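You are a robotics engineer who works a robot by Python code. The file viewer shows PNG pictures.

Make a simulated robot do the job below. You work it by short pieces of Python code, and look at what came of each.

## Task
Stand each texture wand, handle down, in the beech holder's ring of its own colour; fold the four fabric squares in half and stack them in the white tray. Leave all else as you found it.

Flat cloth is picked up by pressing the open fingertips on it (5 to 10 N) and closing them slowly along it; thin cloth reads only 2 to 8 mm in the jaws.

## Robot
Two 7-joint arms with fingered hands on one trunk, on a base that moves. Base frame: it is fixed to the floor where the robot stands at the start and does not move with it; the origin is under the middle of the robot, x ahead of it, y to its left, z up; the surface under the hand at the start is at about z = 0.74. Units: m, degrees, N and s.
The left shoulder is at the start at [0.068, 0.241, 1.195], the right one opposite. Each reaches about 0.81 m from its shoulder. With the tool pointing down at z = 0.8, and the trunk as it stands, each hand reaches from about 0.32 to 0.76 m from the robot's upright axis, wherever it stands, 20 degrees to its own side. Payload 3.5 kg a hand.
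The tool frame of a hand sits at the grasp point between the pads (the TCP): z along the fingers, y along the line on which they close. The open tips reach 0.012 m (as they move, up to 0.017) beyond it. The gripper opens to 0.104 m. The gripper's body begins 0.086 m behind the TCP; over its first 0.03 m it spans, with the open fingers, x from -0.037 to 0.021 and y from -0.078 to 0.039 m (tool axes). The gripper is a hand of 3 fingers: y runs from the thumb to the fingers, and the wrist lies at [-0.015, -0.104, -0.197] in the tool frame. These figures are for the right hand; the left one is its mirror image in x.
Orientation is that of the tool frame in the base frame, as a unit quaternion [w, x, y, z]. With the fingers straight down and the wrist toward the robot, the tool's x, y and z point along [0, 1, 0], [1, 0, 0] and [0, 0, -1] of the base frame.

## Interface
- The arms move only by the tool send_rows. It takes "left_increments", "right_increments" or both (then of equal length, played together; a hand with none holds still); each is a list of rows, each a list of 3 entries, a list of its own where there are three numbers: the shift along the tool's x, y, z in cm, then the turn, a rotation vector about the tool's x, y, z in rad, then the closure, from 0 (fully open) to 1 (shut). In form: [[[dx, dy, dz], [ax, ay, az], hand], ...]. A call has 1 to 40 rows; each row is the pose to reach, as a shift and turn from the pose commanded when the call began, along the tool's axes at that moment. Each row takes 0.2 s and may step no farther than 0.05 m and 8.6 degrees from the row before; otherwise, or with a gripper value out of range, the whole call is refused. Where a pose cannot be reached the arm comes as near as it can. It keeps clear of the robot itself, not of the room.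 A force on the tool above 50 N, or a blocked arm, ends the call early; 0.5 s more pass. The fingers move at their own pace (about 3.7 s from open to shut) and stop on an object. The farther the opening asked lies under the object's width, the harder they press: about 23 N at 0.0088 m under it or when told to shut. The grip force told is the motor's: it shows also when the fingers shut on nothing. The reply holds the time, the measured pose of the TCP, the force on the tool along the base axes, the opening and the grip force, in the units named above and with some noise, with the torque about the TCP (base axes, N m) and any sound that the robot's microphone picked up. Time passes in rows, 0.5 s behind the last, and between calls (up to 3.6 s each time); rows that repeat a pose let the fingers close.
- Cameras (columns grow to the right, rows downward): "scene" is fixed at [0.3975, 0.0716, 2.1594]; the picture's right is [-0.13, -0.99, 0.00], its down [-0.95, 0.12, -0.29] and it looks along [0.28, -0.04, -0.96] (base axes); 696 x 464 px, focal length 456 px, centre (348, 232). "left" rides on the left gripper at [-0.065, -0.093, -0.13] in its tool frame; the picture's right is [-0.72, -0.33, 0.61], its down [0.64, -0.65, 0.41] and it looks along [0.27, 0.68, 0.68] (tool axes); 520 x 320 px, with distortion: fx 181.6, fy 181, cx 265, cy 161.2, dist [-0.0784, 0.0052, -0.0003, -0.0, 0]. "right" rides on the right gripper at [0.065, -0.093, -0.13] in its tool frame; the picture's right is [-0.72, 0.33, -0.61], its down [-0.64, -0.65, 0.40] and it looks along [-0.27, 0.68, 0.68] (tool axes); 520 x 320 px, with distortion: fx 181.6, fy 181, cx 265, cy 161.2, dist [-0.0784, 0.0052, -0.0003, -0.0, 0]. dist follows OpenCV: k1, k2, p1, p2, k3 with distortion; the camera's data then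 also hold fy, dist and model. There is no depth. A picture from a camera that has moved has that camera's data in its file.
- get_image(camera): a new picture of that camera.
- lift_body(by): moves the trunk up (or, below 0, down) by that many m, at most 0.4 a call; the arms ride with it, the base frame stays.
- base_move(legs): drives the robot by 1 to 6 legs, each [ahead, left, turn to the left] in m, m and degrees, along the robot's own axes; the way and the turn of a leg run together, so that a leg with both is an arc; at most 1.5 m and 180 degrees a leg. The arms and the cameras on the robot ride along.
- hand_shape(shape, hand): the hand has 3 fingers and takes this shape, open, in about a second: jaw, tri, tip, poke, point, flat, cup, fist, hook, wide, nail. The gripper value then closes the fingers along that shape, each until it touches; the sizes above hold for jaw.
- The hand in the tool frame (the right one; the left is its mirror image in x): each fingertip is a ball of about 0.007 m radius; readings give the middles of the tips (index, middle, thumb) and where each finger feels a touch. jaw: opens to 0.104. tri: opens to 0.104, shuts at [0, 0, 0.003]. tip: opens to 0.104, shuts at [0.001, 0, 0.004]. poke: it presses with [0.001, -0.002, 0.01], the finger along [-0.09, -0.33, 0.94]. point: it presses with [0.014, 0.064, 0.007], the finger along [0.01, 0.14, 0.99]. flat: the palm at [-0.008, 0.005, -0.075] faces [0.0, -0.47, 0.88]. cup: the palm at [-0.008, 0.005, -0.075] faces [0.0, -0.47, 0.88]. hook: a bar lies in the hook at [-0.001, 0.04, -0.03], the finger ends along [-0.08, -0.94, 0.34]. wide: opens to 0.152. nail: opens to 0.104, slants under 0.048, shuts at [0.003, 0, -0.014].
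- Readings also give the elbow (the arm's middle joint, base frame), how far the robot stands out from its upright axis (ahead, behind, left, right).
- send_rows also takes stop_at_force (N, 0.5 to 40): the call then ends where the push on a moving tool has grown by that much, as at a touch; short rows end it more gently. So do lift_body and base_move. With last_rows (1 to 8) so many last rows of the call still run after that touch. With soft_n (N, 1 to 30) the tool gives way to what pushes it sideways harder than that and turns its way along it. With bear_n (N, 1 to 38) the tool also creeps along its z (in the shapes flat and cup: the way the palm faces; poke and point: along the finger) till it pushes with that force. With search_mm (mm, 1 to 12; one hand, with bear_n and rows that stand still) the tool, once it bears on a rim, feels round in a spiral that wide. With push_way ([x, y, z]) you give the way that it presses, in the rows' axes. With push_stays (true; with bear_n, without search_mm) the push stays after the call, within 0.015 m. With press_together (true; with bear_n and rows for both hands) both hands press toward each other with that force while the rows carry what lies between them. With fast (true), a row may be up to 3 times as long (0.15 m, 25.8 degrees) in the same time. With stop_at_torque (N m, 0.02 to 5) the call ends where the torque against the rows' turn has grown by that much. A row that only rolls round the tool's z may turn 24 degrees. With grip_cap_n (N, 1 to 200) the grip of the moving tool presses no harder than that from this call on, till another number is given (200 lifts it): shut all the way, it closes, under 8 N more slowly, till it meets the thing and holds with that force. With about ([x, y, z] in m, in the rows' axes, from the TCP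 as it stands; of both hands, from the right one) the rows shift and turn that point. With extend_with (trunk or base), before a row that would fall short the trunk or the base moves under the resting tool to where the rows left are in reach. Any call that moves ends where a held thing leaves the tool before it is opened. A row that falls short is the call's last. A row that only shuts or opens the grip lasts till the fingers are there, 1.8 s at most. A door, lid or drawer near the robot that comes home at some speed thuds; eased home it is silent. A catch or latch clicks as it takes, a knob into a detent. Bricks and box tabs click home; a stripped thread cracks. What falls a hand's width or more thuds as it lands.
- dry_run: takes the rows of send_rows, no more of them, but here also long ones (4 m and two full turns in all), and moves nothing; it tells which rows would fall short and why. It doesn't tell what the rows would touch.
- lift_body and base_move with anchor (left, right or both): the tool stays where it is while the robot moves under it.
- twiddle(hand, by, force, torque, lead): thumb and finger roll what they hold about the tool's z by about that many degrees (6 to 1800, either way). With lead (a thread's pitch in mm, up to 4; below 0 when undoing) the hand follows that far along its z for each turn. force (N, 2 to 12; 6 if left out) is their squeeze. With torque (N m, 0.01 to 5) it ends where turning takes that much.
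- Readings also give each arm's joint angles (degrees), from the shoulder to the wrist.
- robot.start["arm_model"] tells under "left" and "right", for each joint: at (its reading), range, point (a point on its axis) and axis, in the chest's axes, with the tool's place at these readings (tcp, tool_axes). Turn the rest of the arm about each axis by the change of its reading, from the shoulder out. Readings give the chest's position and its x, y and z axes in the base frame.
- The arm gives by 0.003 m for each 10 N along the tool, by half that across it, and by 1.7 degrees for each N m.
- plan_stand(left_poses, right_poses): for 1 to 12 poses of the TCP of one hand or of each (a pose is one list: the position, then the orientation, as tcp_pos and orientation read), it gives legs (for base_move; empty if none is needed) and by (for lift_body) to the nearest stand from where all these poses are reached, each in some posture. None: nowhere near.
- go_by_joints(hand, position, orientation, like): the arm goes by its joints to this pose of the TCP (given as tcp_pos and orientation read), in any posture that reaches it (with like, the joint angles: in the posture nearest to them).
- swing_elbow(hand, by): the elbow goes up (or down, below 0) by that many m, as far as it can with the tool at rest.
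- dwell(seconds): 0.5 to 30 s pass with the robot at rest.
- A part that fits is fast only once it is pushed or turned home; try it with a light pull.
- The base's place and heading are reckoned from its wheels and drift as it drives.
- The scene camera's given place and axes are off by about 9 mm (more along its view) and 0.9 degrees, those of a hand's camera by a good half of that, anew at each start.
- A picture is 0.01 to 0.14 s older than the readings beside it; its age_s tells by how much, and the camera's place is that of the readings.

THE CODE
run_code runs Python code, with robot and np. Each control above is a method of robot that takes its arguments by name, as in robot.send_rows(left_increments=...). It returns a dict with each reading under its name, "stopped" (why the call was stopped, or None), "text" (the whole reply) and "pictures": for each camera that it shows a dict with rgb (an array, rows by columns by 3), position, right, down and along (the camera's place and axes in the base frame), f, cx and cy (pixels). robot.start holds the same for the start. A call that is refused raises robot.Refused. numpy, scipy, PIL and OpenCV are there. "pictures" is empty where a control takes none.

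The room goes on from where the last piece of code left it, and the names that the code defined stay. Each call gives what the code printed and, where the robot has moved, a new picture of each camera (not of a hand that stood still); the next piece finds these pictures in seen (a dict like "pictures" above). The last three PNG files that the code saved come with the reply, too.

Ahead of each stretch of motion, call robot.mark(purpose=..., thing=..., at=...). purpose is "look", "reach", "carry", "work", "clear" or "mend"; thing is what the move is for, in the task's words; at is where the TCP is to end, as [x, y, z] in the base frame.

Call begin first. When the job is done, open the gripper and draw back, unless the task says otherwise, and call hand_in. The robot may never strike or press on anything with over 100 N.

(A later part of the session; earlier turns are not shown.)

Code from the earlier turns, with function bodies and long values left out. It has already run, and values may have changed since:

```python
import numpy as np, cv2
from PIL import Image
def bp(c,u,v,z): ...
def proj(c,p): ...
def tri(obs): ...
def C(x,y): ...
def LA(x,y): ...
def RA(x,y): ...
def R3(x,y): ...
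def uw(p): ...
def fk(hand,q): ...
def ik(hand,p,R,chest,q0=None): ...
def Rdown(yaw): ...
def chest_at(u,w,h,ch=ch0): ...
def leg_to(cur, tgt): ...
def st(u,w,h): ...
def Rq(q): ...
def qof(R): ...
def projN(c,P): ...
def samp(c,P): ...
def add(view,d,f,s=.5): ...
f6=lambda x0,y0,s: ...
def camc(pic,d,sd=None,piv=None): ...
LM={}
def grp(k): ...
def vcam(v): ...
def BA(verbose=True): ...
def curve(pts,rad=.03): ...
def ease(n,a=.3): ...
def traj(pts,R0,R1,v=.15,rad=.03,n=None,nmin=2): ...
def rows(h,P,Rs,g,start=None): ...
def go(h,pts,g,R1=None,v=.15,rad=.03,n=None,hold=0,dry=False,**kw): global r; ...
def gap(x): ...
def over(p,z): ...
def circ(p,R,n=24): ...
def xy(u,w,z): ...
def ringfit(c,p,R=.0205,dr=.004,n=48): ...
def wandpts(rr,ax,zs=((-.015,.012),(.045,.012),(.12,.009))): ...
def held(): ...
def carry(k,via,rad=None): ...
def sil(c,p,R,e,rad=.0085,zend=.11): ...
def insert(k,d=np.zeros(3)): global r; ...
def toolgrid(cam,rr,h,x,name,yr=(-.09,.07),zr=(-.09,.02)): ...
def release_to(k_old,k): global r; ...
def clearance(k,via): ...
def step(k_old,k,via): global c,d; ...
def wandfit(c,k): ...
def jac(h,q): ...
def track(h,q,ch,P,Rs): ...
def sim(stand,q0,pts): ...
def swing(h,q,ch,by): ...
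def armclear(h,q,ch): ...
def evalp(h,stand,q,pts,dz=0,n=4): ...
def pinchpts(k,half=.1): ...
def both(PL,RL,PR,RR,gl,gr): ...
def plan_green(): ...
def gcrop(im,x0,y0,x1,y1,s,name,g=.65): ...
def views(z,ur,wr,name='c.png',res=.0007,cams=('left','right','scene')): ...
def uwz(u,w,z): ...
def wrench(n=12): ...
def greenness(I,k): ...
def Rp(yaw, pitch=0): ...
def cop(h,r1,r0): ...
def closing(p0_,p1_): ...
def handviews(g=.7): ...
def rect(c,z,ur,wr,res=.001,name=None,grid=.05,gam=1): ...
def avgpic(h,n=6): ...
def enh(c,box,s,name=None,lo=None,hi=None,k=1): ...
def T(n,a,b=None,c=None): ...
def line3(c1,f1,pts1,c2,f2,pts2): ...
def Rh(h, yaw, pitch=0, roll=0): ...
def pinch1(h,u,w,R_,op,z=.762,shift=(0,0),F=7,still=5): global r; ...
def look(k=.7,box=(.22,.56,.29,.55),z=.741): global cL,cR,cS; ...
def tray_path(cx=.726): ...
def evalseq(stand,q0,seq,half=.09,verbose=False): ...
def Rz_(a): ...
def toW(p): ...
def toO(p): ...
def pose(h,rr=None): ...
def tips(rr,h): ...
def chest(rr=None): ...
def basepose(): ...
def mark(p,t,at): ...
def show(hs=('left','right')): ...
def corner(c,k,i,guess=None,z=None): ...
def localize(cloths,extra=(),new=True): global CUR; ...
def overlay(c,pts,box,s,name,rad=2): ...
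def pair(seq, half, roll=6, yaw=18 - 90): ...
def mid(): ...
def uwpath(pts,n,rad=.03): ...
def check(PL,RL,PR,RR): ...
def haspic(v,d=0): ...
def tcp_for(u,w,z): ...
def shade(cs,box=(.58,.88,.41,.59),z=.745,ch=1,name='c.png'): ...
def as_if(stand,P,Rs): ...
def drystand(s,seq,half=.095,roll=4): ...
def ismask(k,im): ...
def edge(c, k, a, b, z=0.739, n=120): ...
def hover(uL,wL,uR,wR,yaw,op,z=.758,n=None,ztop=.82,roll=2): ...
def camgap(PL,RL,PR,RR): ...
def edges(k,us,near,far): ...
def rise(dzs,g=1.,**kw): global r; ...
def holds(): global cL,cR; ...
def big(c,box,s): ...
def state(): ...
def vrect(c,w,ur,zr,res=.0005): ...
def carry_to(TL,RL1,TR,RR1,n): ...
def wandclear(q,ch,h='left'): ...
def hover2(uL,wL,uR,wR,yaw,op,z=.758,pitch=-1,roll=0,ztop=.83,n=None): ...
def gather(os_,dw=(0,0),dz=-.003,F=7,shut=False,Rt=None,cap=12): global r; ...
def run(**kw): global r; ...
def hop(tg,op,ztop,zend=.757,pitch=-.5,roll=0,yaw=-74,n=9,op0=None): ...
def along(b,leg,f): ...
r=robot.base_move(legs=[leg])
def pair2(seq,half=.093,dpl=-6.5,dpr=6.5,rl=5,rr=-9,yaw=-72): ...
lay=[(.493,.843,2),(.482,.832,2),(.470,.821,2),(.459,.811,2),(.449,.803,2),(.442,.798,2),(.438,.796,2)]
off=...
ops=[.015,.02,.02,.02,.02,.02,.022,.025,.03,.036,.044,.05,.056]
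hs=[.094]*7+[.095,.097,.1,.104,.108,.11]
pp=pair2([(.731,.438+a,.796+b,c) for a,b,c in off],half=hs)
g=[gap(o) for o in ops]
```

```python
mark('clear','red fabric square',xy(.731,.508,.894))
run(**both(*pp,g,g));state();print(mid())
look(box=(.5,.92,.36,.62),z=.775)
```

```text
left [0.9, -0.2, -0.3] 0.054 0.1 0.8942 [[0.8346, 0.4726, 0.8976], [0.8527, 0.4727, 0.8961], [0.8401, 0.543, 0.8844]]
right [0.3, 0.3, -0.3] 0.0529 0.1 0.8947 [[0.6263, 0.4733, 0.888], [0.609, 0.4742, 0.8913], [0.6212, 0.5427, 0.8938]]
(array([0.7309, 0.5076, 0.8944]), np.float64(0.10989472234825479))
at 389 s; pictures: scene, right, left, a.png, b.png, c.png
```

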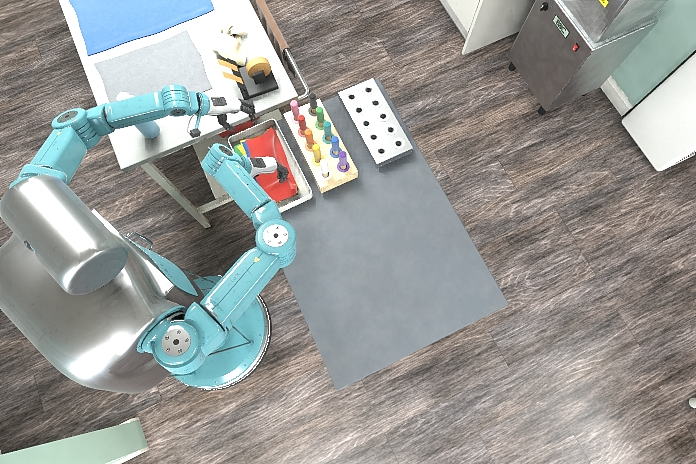

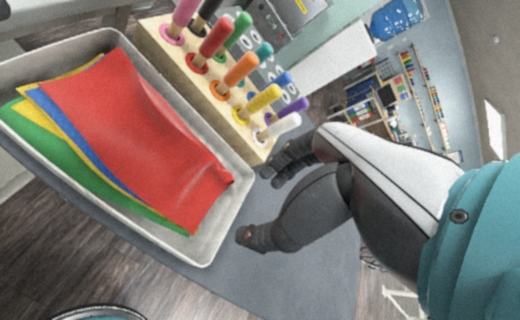

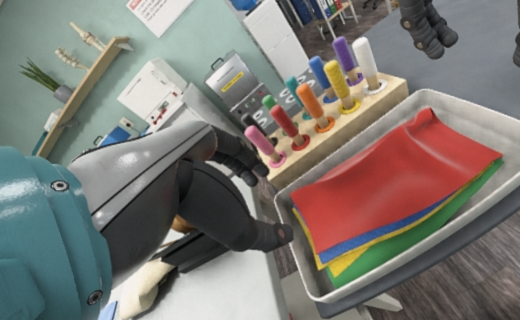

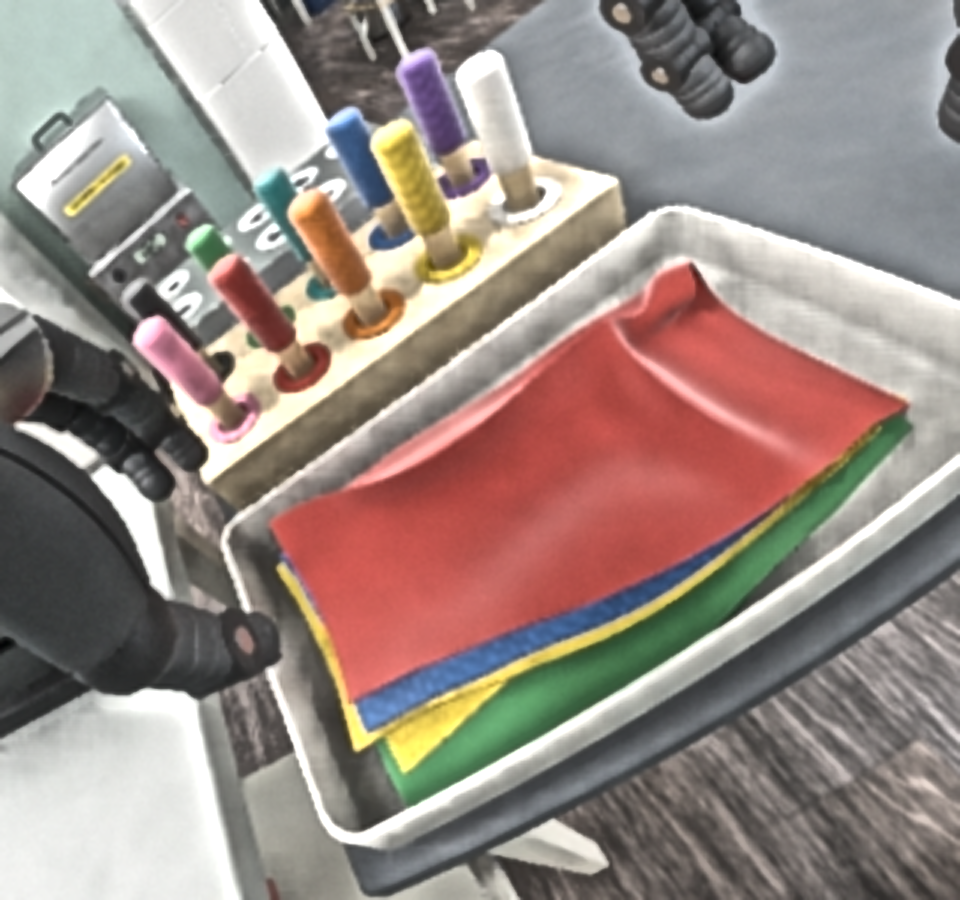

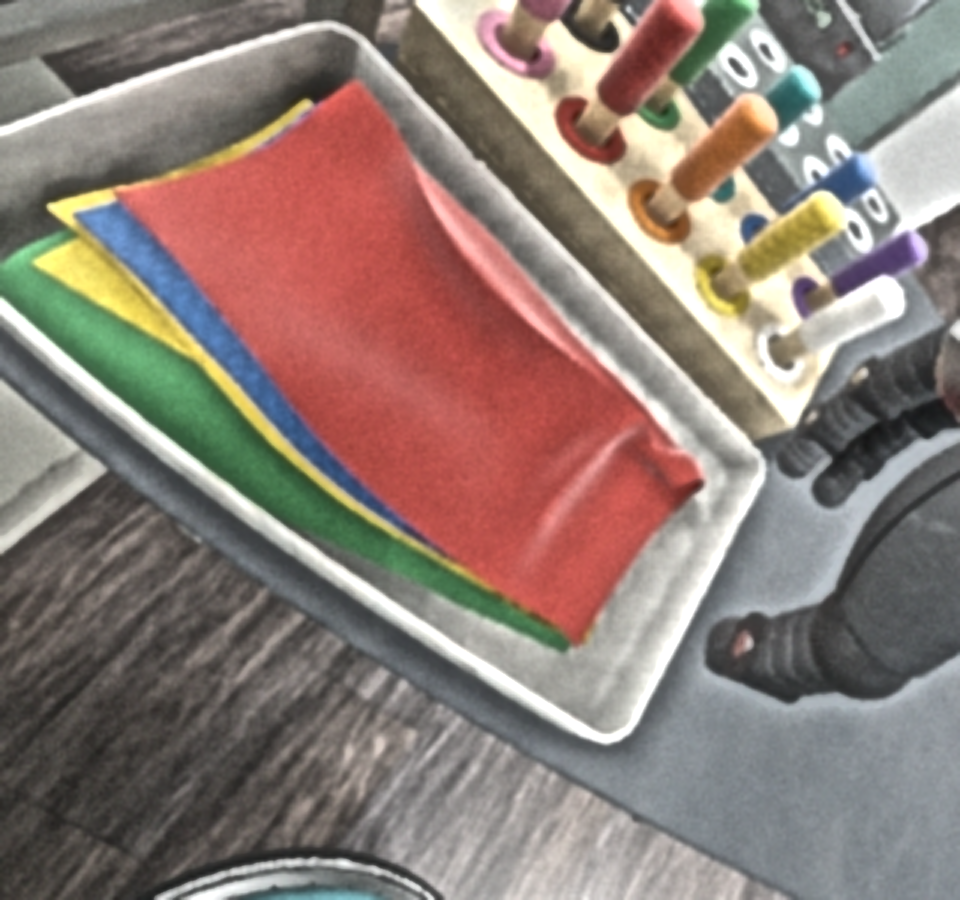

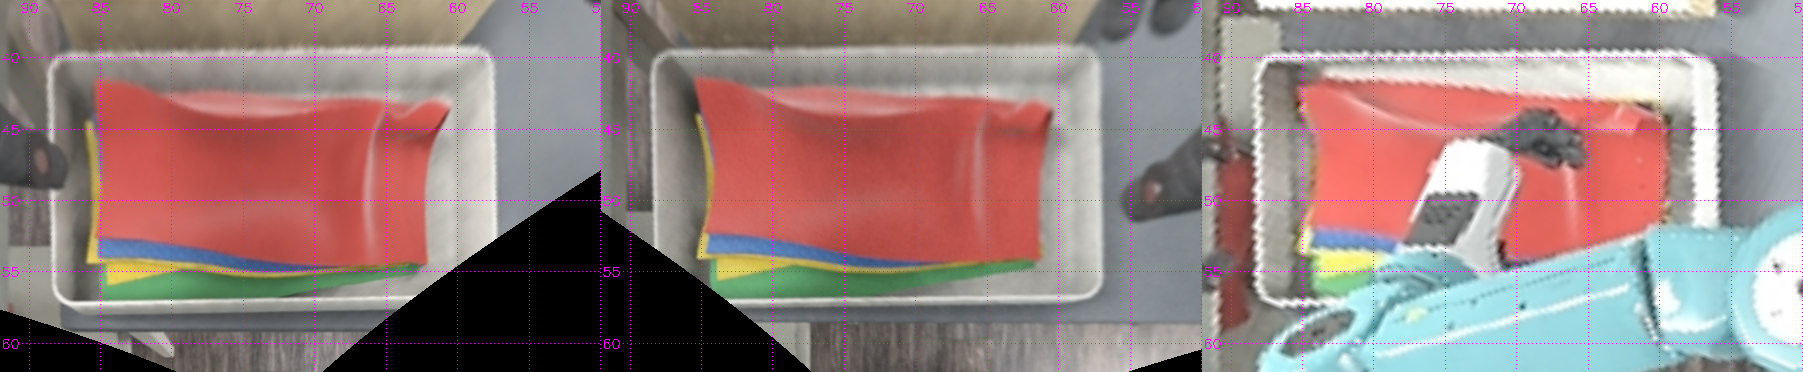

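```python
cL,cR=avgpic('left',12),avgpic('right',12)
T('red NL',(353,700),(117,190));T('red FL',(273,522),(358,82));T('red NR',(905,402),(578,645));T('red FR',(693,264),(703,484))
T('blue NL',(367,730),(76,213))
T('crest',(520,378),(570,355))
Image.fromarray(np.hstack([enh(cL,(280,180,360,300),8,k=.7),enh(cR,(0,30,140,150),8,k=.7)])).save('a.png')
Image.fromarray(np.hstack([enh(cL,(400,95,520,215),8,k=.7),enh(cR,(130,140,250,260),8,k=.7)])).save('b.png')
```

```text
red NL [0.857 0.517] 0.759 [[-0.7, -0.6], [-0.5, 0.9]]
red FL [0.852 0.418] 0.777 [[-0.5, -0.4], [-0.4, 0.7]]
red NR [0.605 0.536] 0.751 [[0.7, 0.2], [0.1, -0.5]]
red FR [0.602 0.434] 0.771 [[0.2, 0.1], [0.1, -0.2]]
blue NL [0.856 0.532] 0.758 [[-0.2, -0.2], [-0.2, 0.3]]
crest [0.702 0.437] 0.777 [[1.4, 0.6], [0.6, -1.3]]
at 389 s; pictures: a.png, b.png
```

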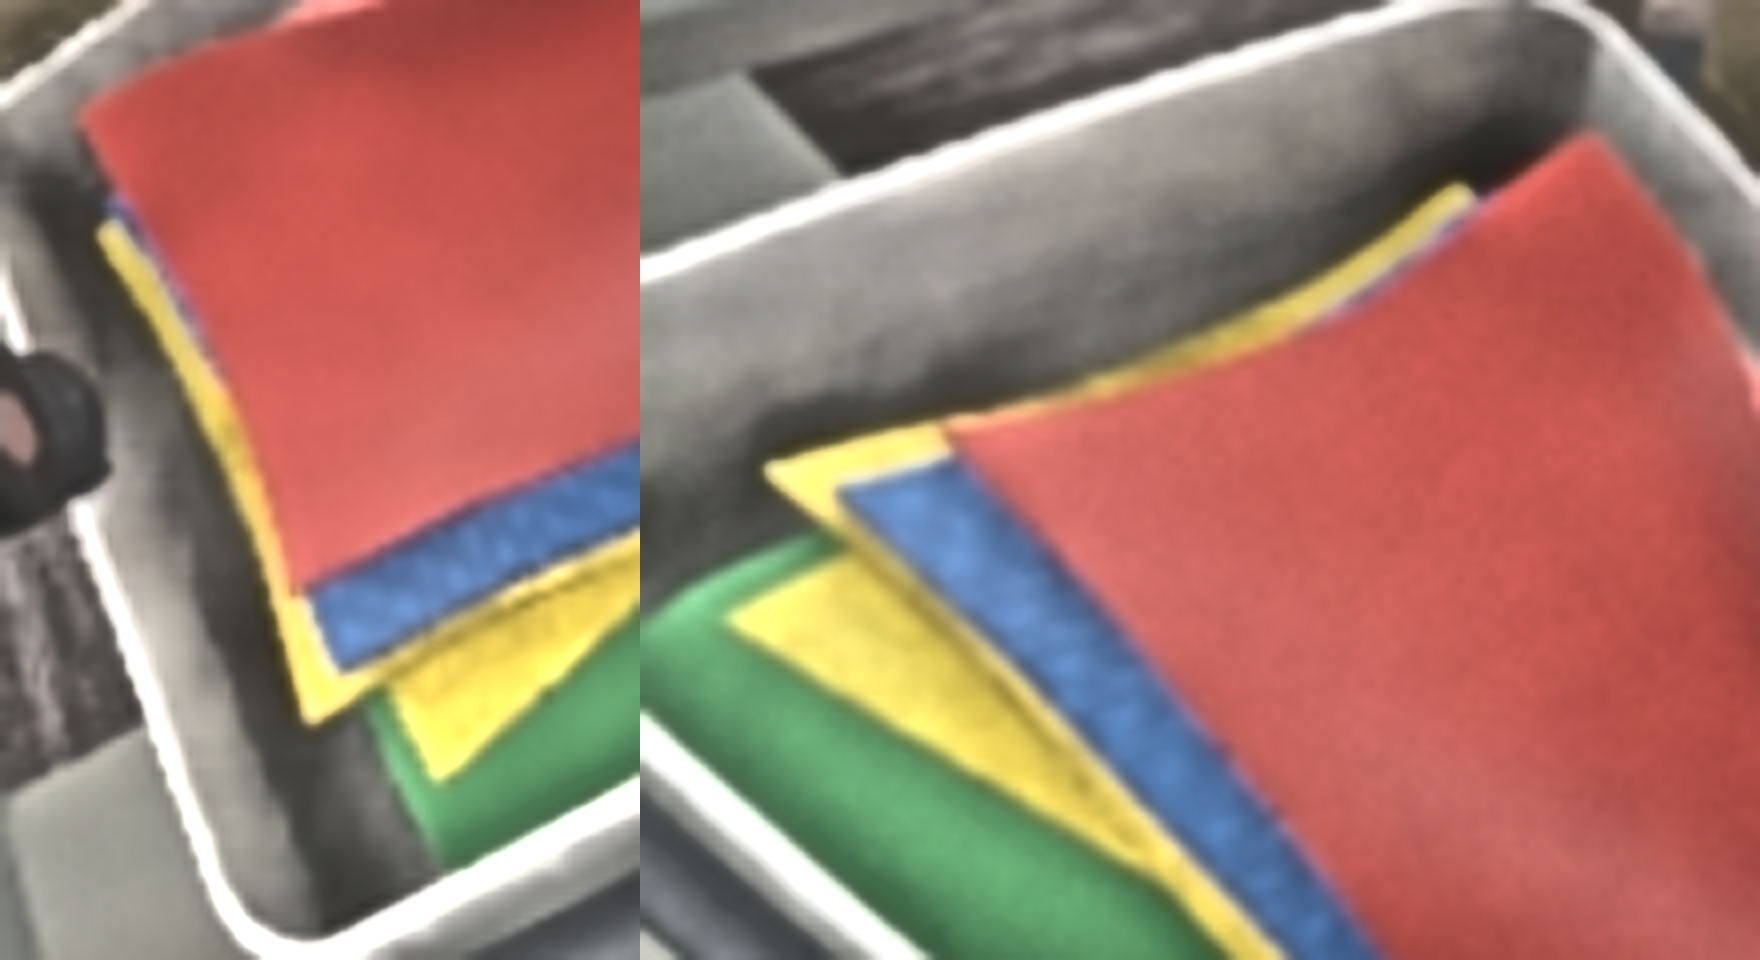

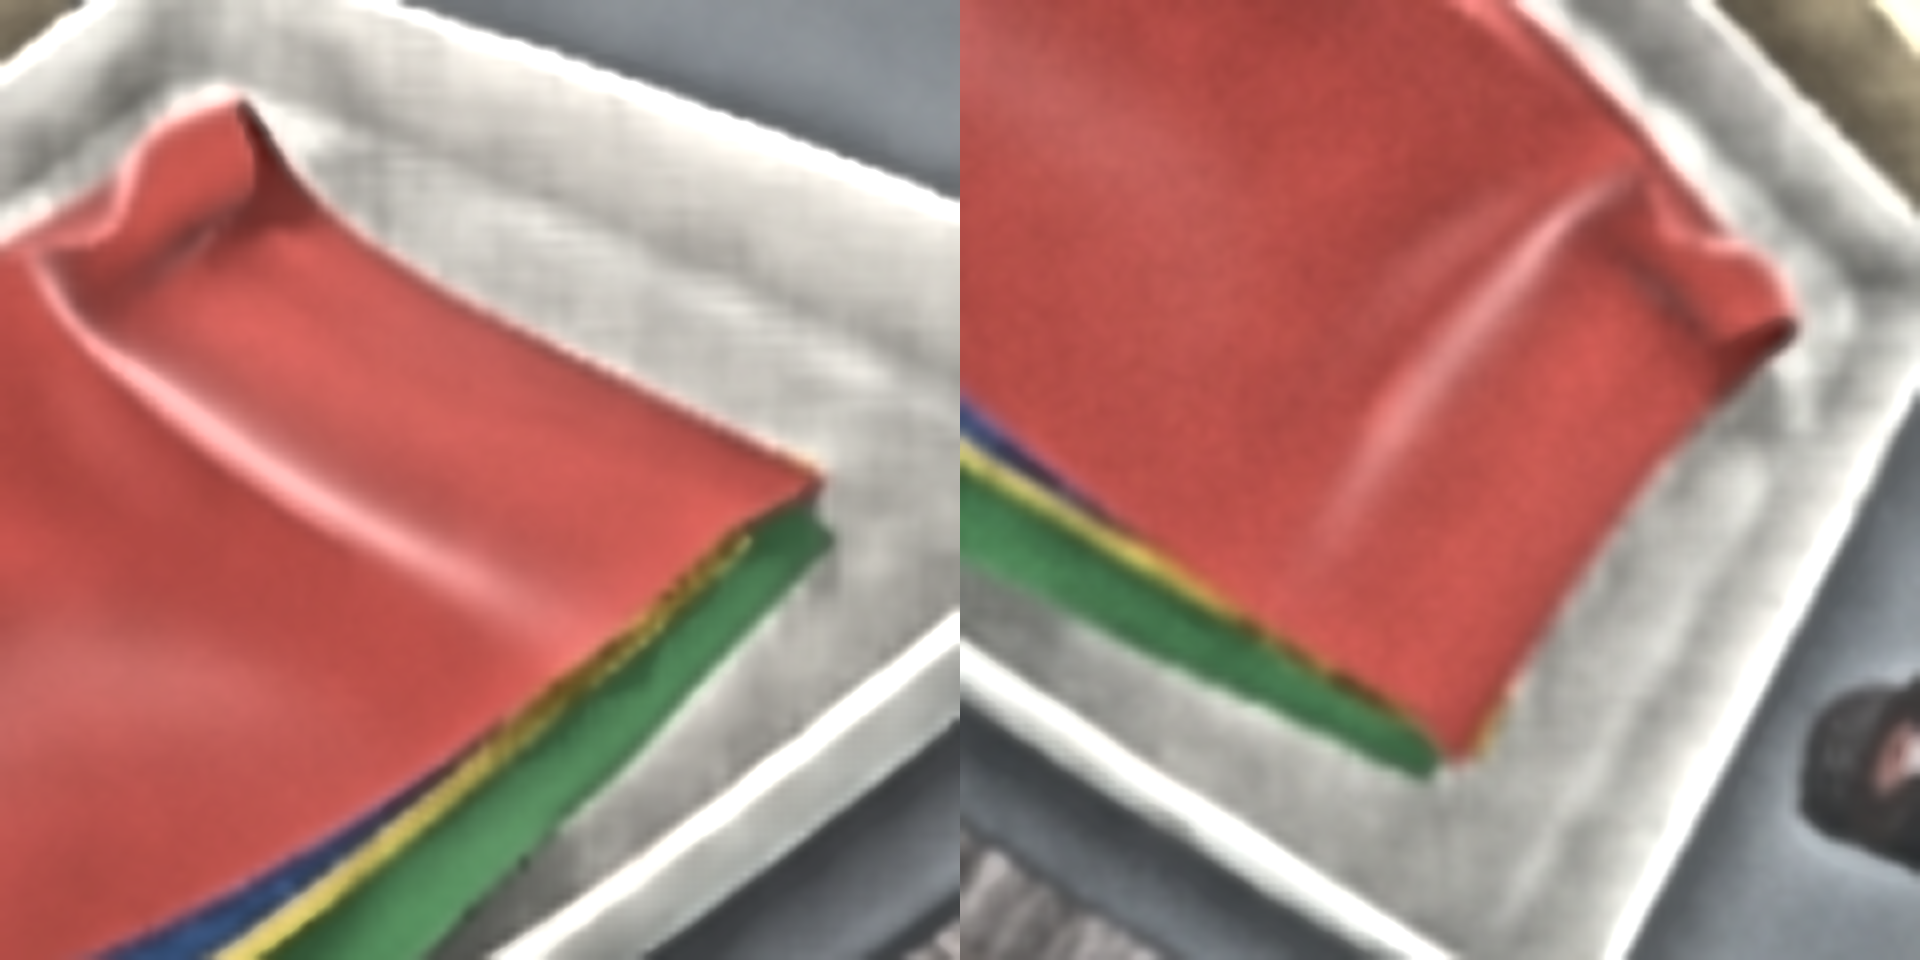

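```python
for k in sorted(LM): 
    if k[-1] in '0123': print(k,np.round(uw(LM[k]),3),round(LM[k][2],3))
cS=avgpic('scene',16)
enh(cS,(220,110,330,220),9,'a.png',k=.6)
Image.fromarray(rect(cS,.765,(.55,.91),(.37,.60),.0003,gam=.9)).save('b.png')
```

```text
H0 [0.874 0.366] 0.784
H1 [0.876 0.23 ] 0.784
H2 [0.574 0.233] 0.784
H3 [0.576 0.368] 0.784
K0 [0.875 0.159] 0.773
K2 [0.573 0.026] 0.773
K3 [0.574 0.162] 0.773
blue0 [0.536 0.272] 0.738
blue1 [0.528 0.02 ] 0.738
blue2 [0.279 0.027] 0.738
blue3 [0.287 0.277] 0.738
green0 [0.539 0.553] 0.738
green1 [0.529 0.3  ] 0.738
green2 [0.28  0.307] 0.738
green3 [0.29  0.559] 0.738
red0 [0.26  0.275] 0.738
red1 [0.252 0.021] 0.738
red2 [0.002 0.029] 0.738
red3 [0.011 0.281] 0.738
yellow0 [0.263 0.556] 0.738
yellow1 [0.254 0.302] 0.738
yellow2 [0.004 0.309] 0.738
yellow3 [0.013 0.562] 0.738
at 389 s; pictures: a.png, b.png
```

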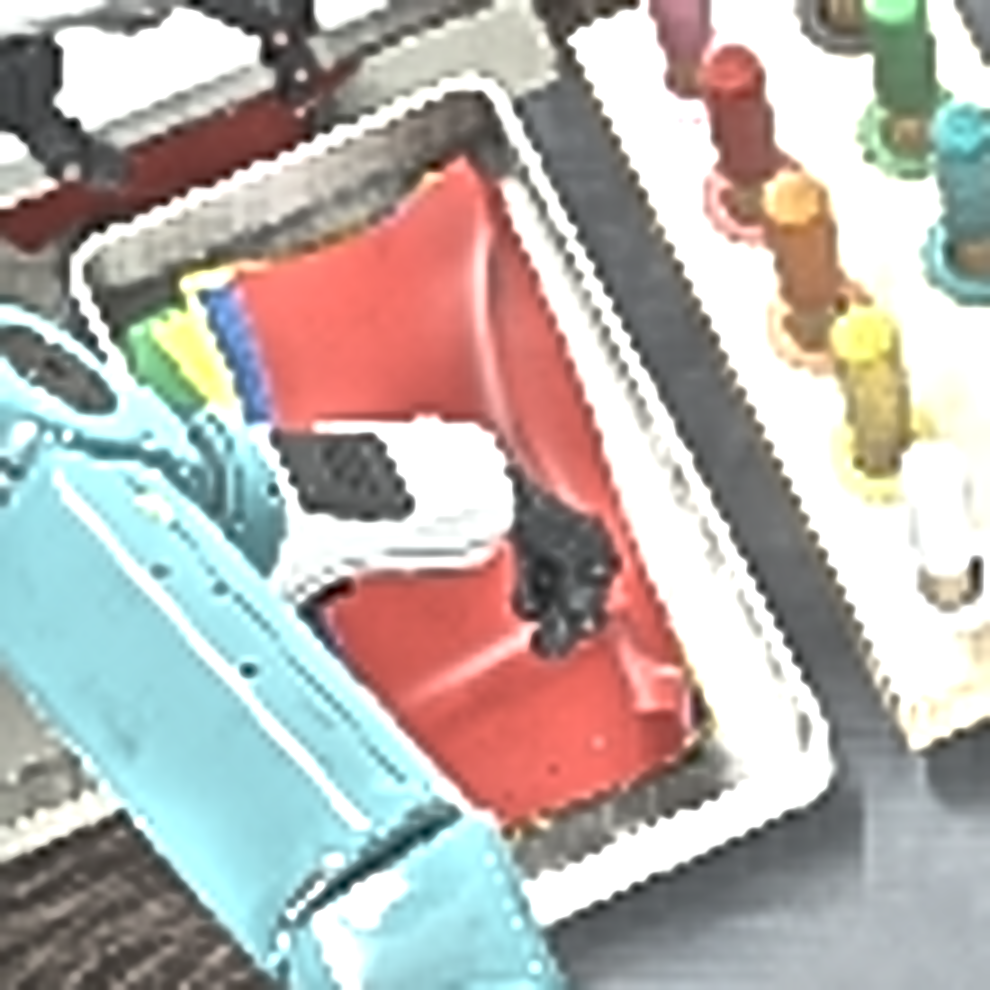

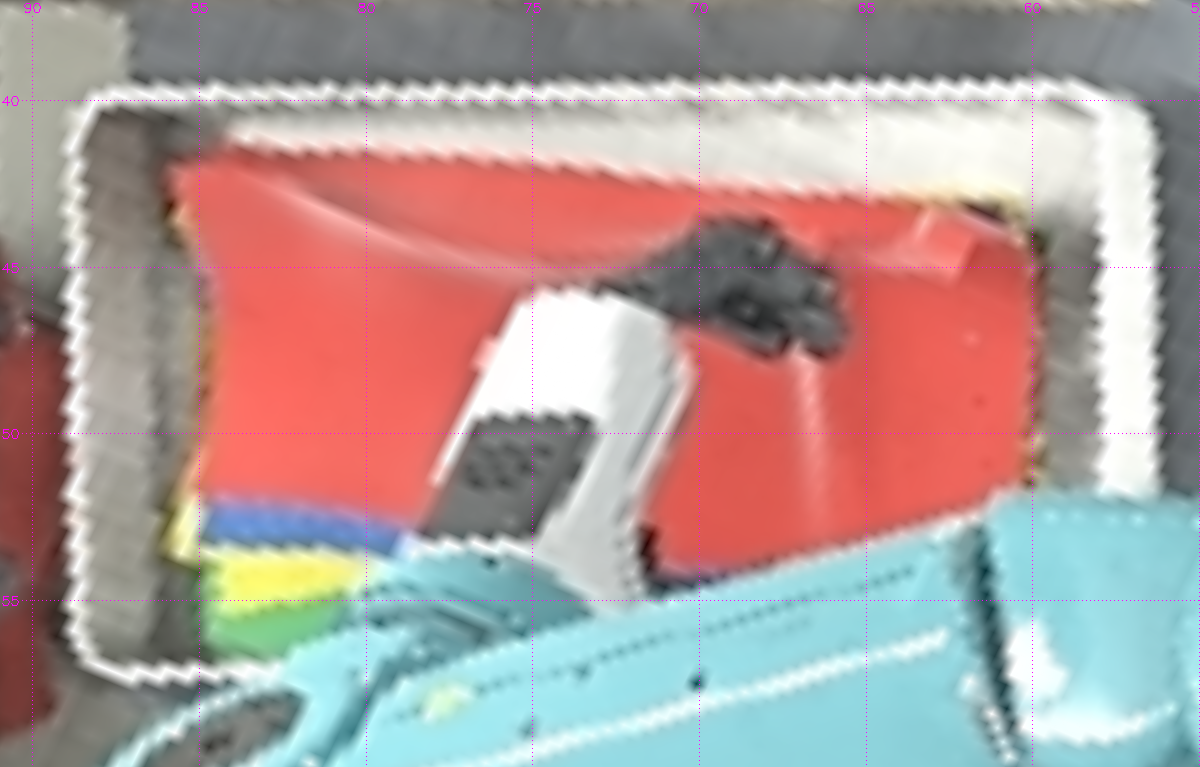

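```python
a=T('yellow top L',(358,750),(48,206));b=T('yellow low L',(407,772),(32,262));print(np.linalg.norm(a-b),np.linalg.norm((a-b)[:2]))
T('yellow fold L',(277,567),(306,100));T('green near L',(405,803),(2,268));T('green near R',(912,424),(566,650))
s0=robot.start['pictures']['scene']['rgb'];s1=cS['rgb']
Image.fromarray(np.vstack([cv2.resize(np.clip(x,0,255).astype(np.uint8)[0:260,40:520],None,fx=3,fy=3,interpolation=cv2.INTER_CUBIC) for x in (s0,s1)])).save('a.png')
```

```text
yellow top L [0.865 0.536] 0.754 [[-0.3, -0.3], [-0.2, 0.4]]
yellow low L [0.849 0.553] 0.756 [[-0.4, -0.4], [-0.3, 0.5]]
0.023991555868050407 0.023862285115828583
yellow fold L [0.868 0.426] 0.75 [[-0.1, -0.1], [-0.1, 0.2]]
green near L [0.859 0.56 ] 0.743 [[-0.6, -0.6], [-0.5, 0.8]]
green near R [0.603 0.539] 0.738 [[-0.2, -0.1], [-0.0, 0.1]]
at 389 s; pictures: a.png
```

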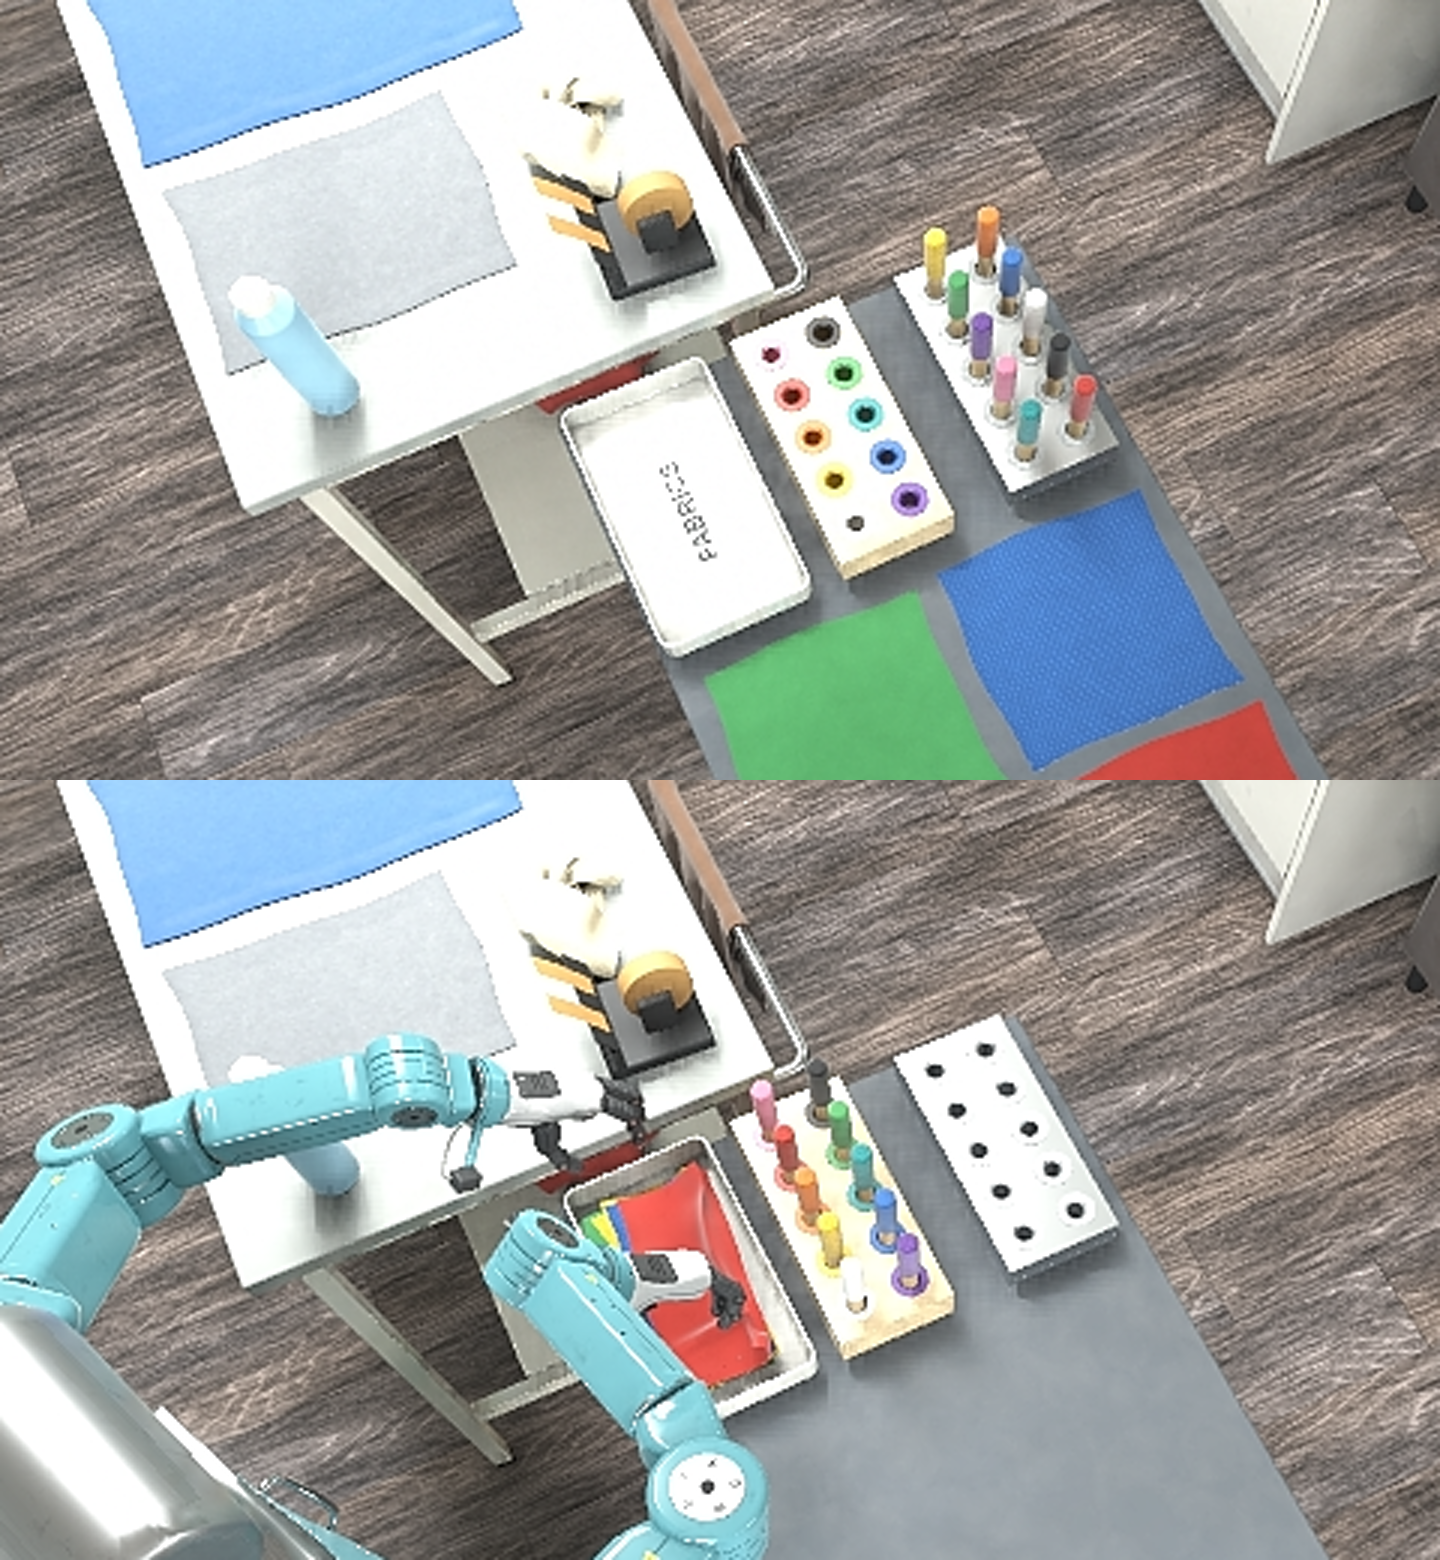

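```python
pp=carry_to(xy(.71,.62,1.0),Rh('left',-52,-8,4),xy(.45,.53,1.0),Rh('right',-52,-4,0),11)
g=list(np.linspace(gap(.056),0,11))
print(check(*pp),camgap(*pp))
oL=track('left',r['left_joint angles'],chest(),pp[0],pp[1]);print(min(wandclear(x[0],chest()) for x in oL))
print([l for l in robot.dry_run(**both(*pp,g,g))['text'].split('\n') if 'fingertips at' not in l])
```

```text
0.064 0.089
0.14042271697240497
['every row is in reach']
at 389 s; pictures: scene
```

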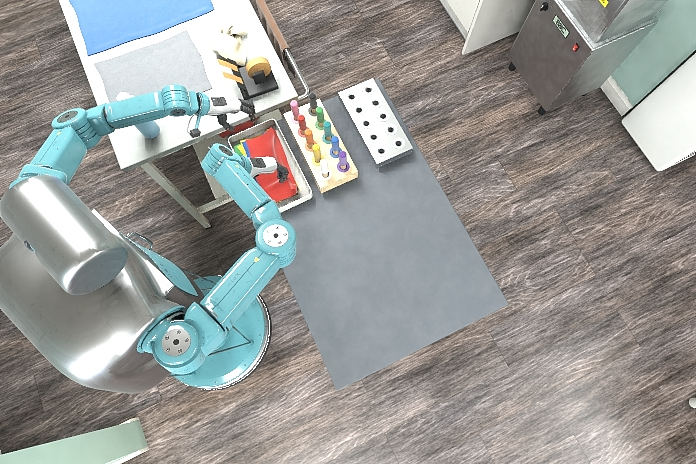

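```python
mark('clear','fabric squares in the white tray',xy(.58,.575,1.0))
run(**both(*pp,g,g));state()
cS=avgpic('scene',12);cL,cR=avgpic('left',6),avgpic('right',6)
enh(cS,(200,70,420,230),6,'a.png',k=.3)
Image.fromarray(rect(cS,.765,(.53,.93),(.19,.61),.0004,gam=1)).save('b.png')
```

```text
left [0.6, 0.1, 0.1] 0.1036 0.0 0.9994 [[0.7236, 0.5612, 1.0056], [0.7415, 0.5678, 1.0026], [0.69, 0.6733, 0.9892]]
right [1.3, 0.7, 0.1] 0.0977 0.0 1.0008 [[0.4753, 0.4802, 1.001], [0.4616, 0.4713, 1.0008], [0.4312, 0.5859, 0.9942]]
at 395 s; pictures: scene, right, left, a.png, b.png
```

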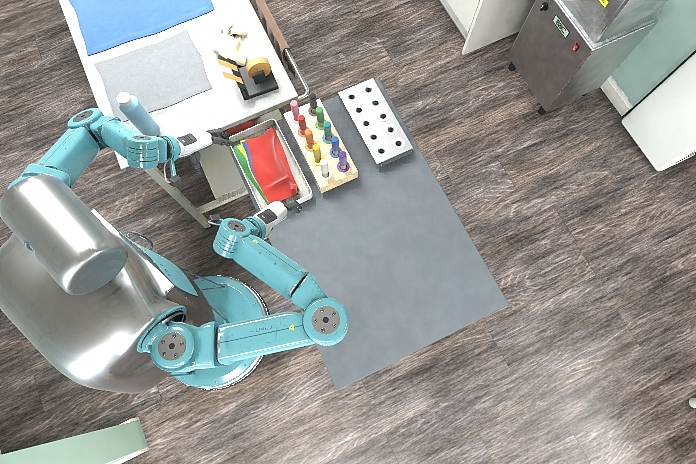

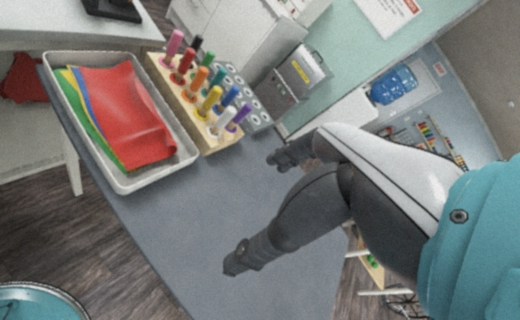

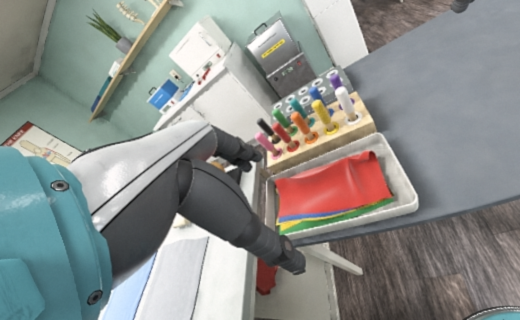

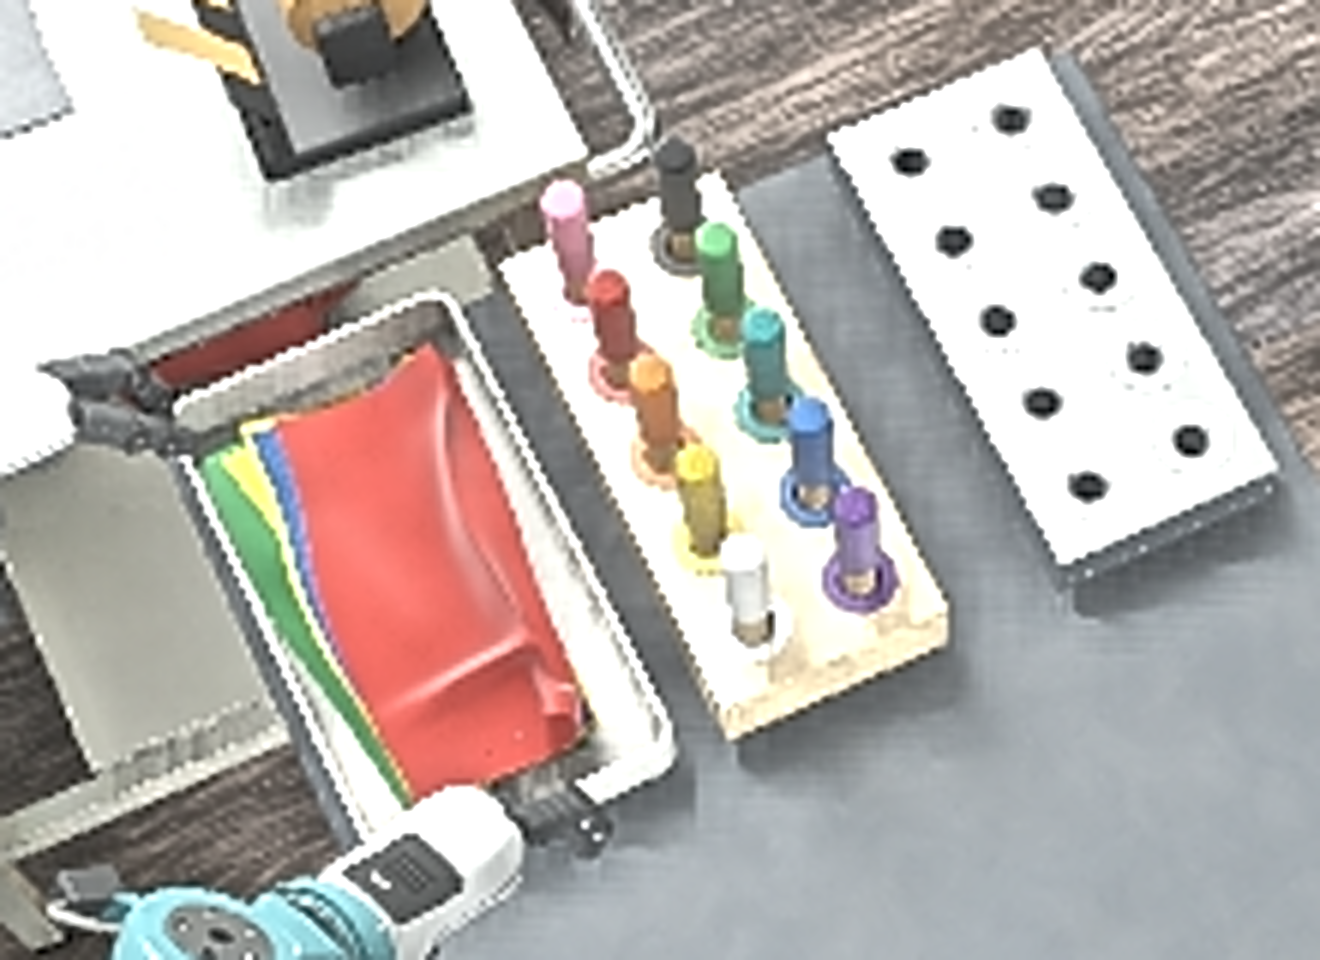

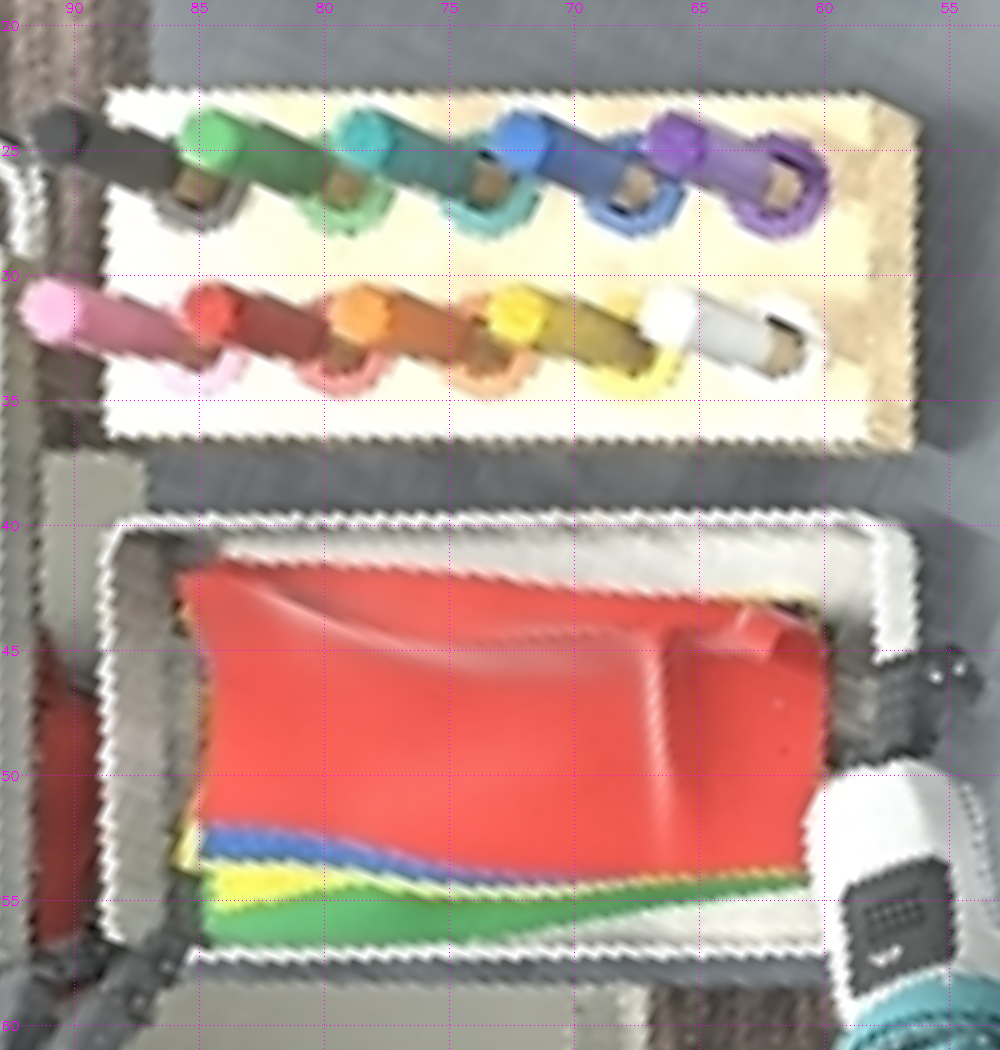

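Request:
hand_in()

```text
Handed in.
```

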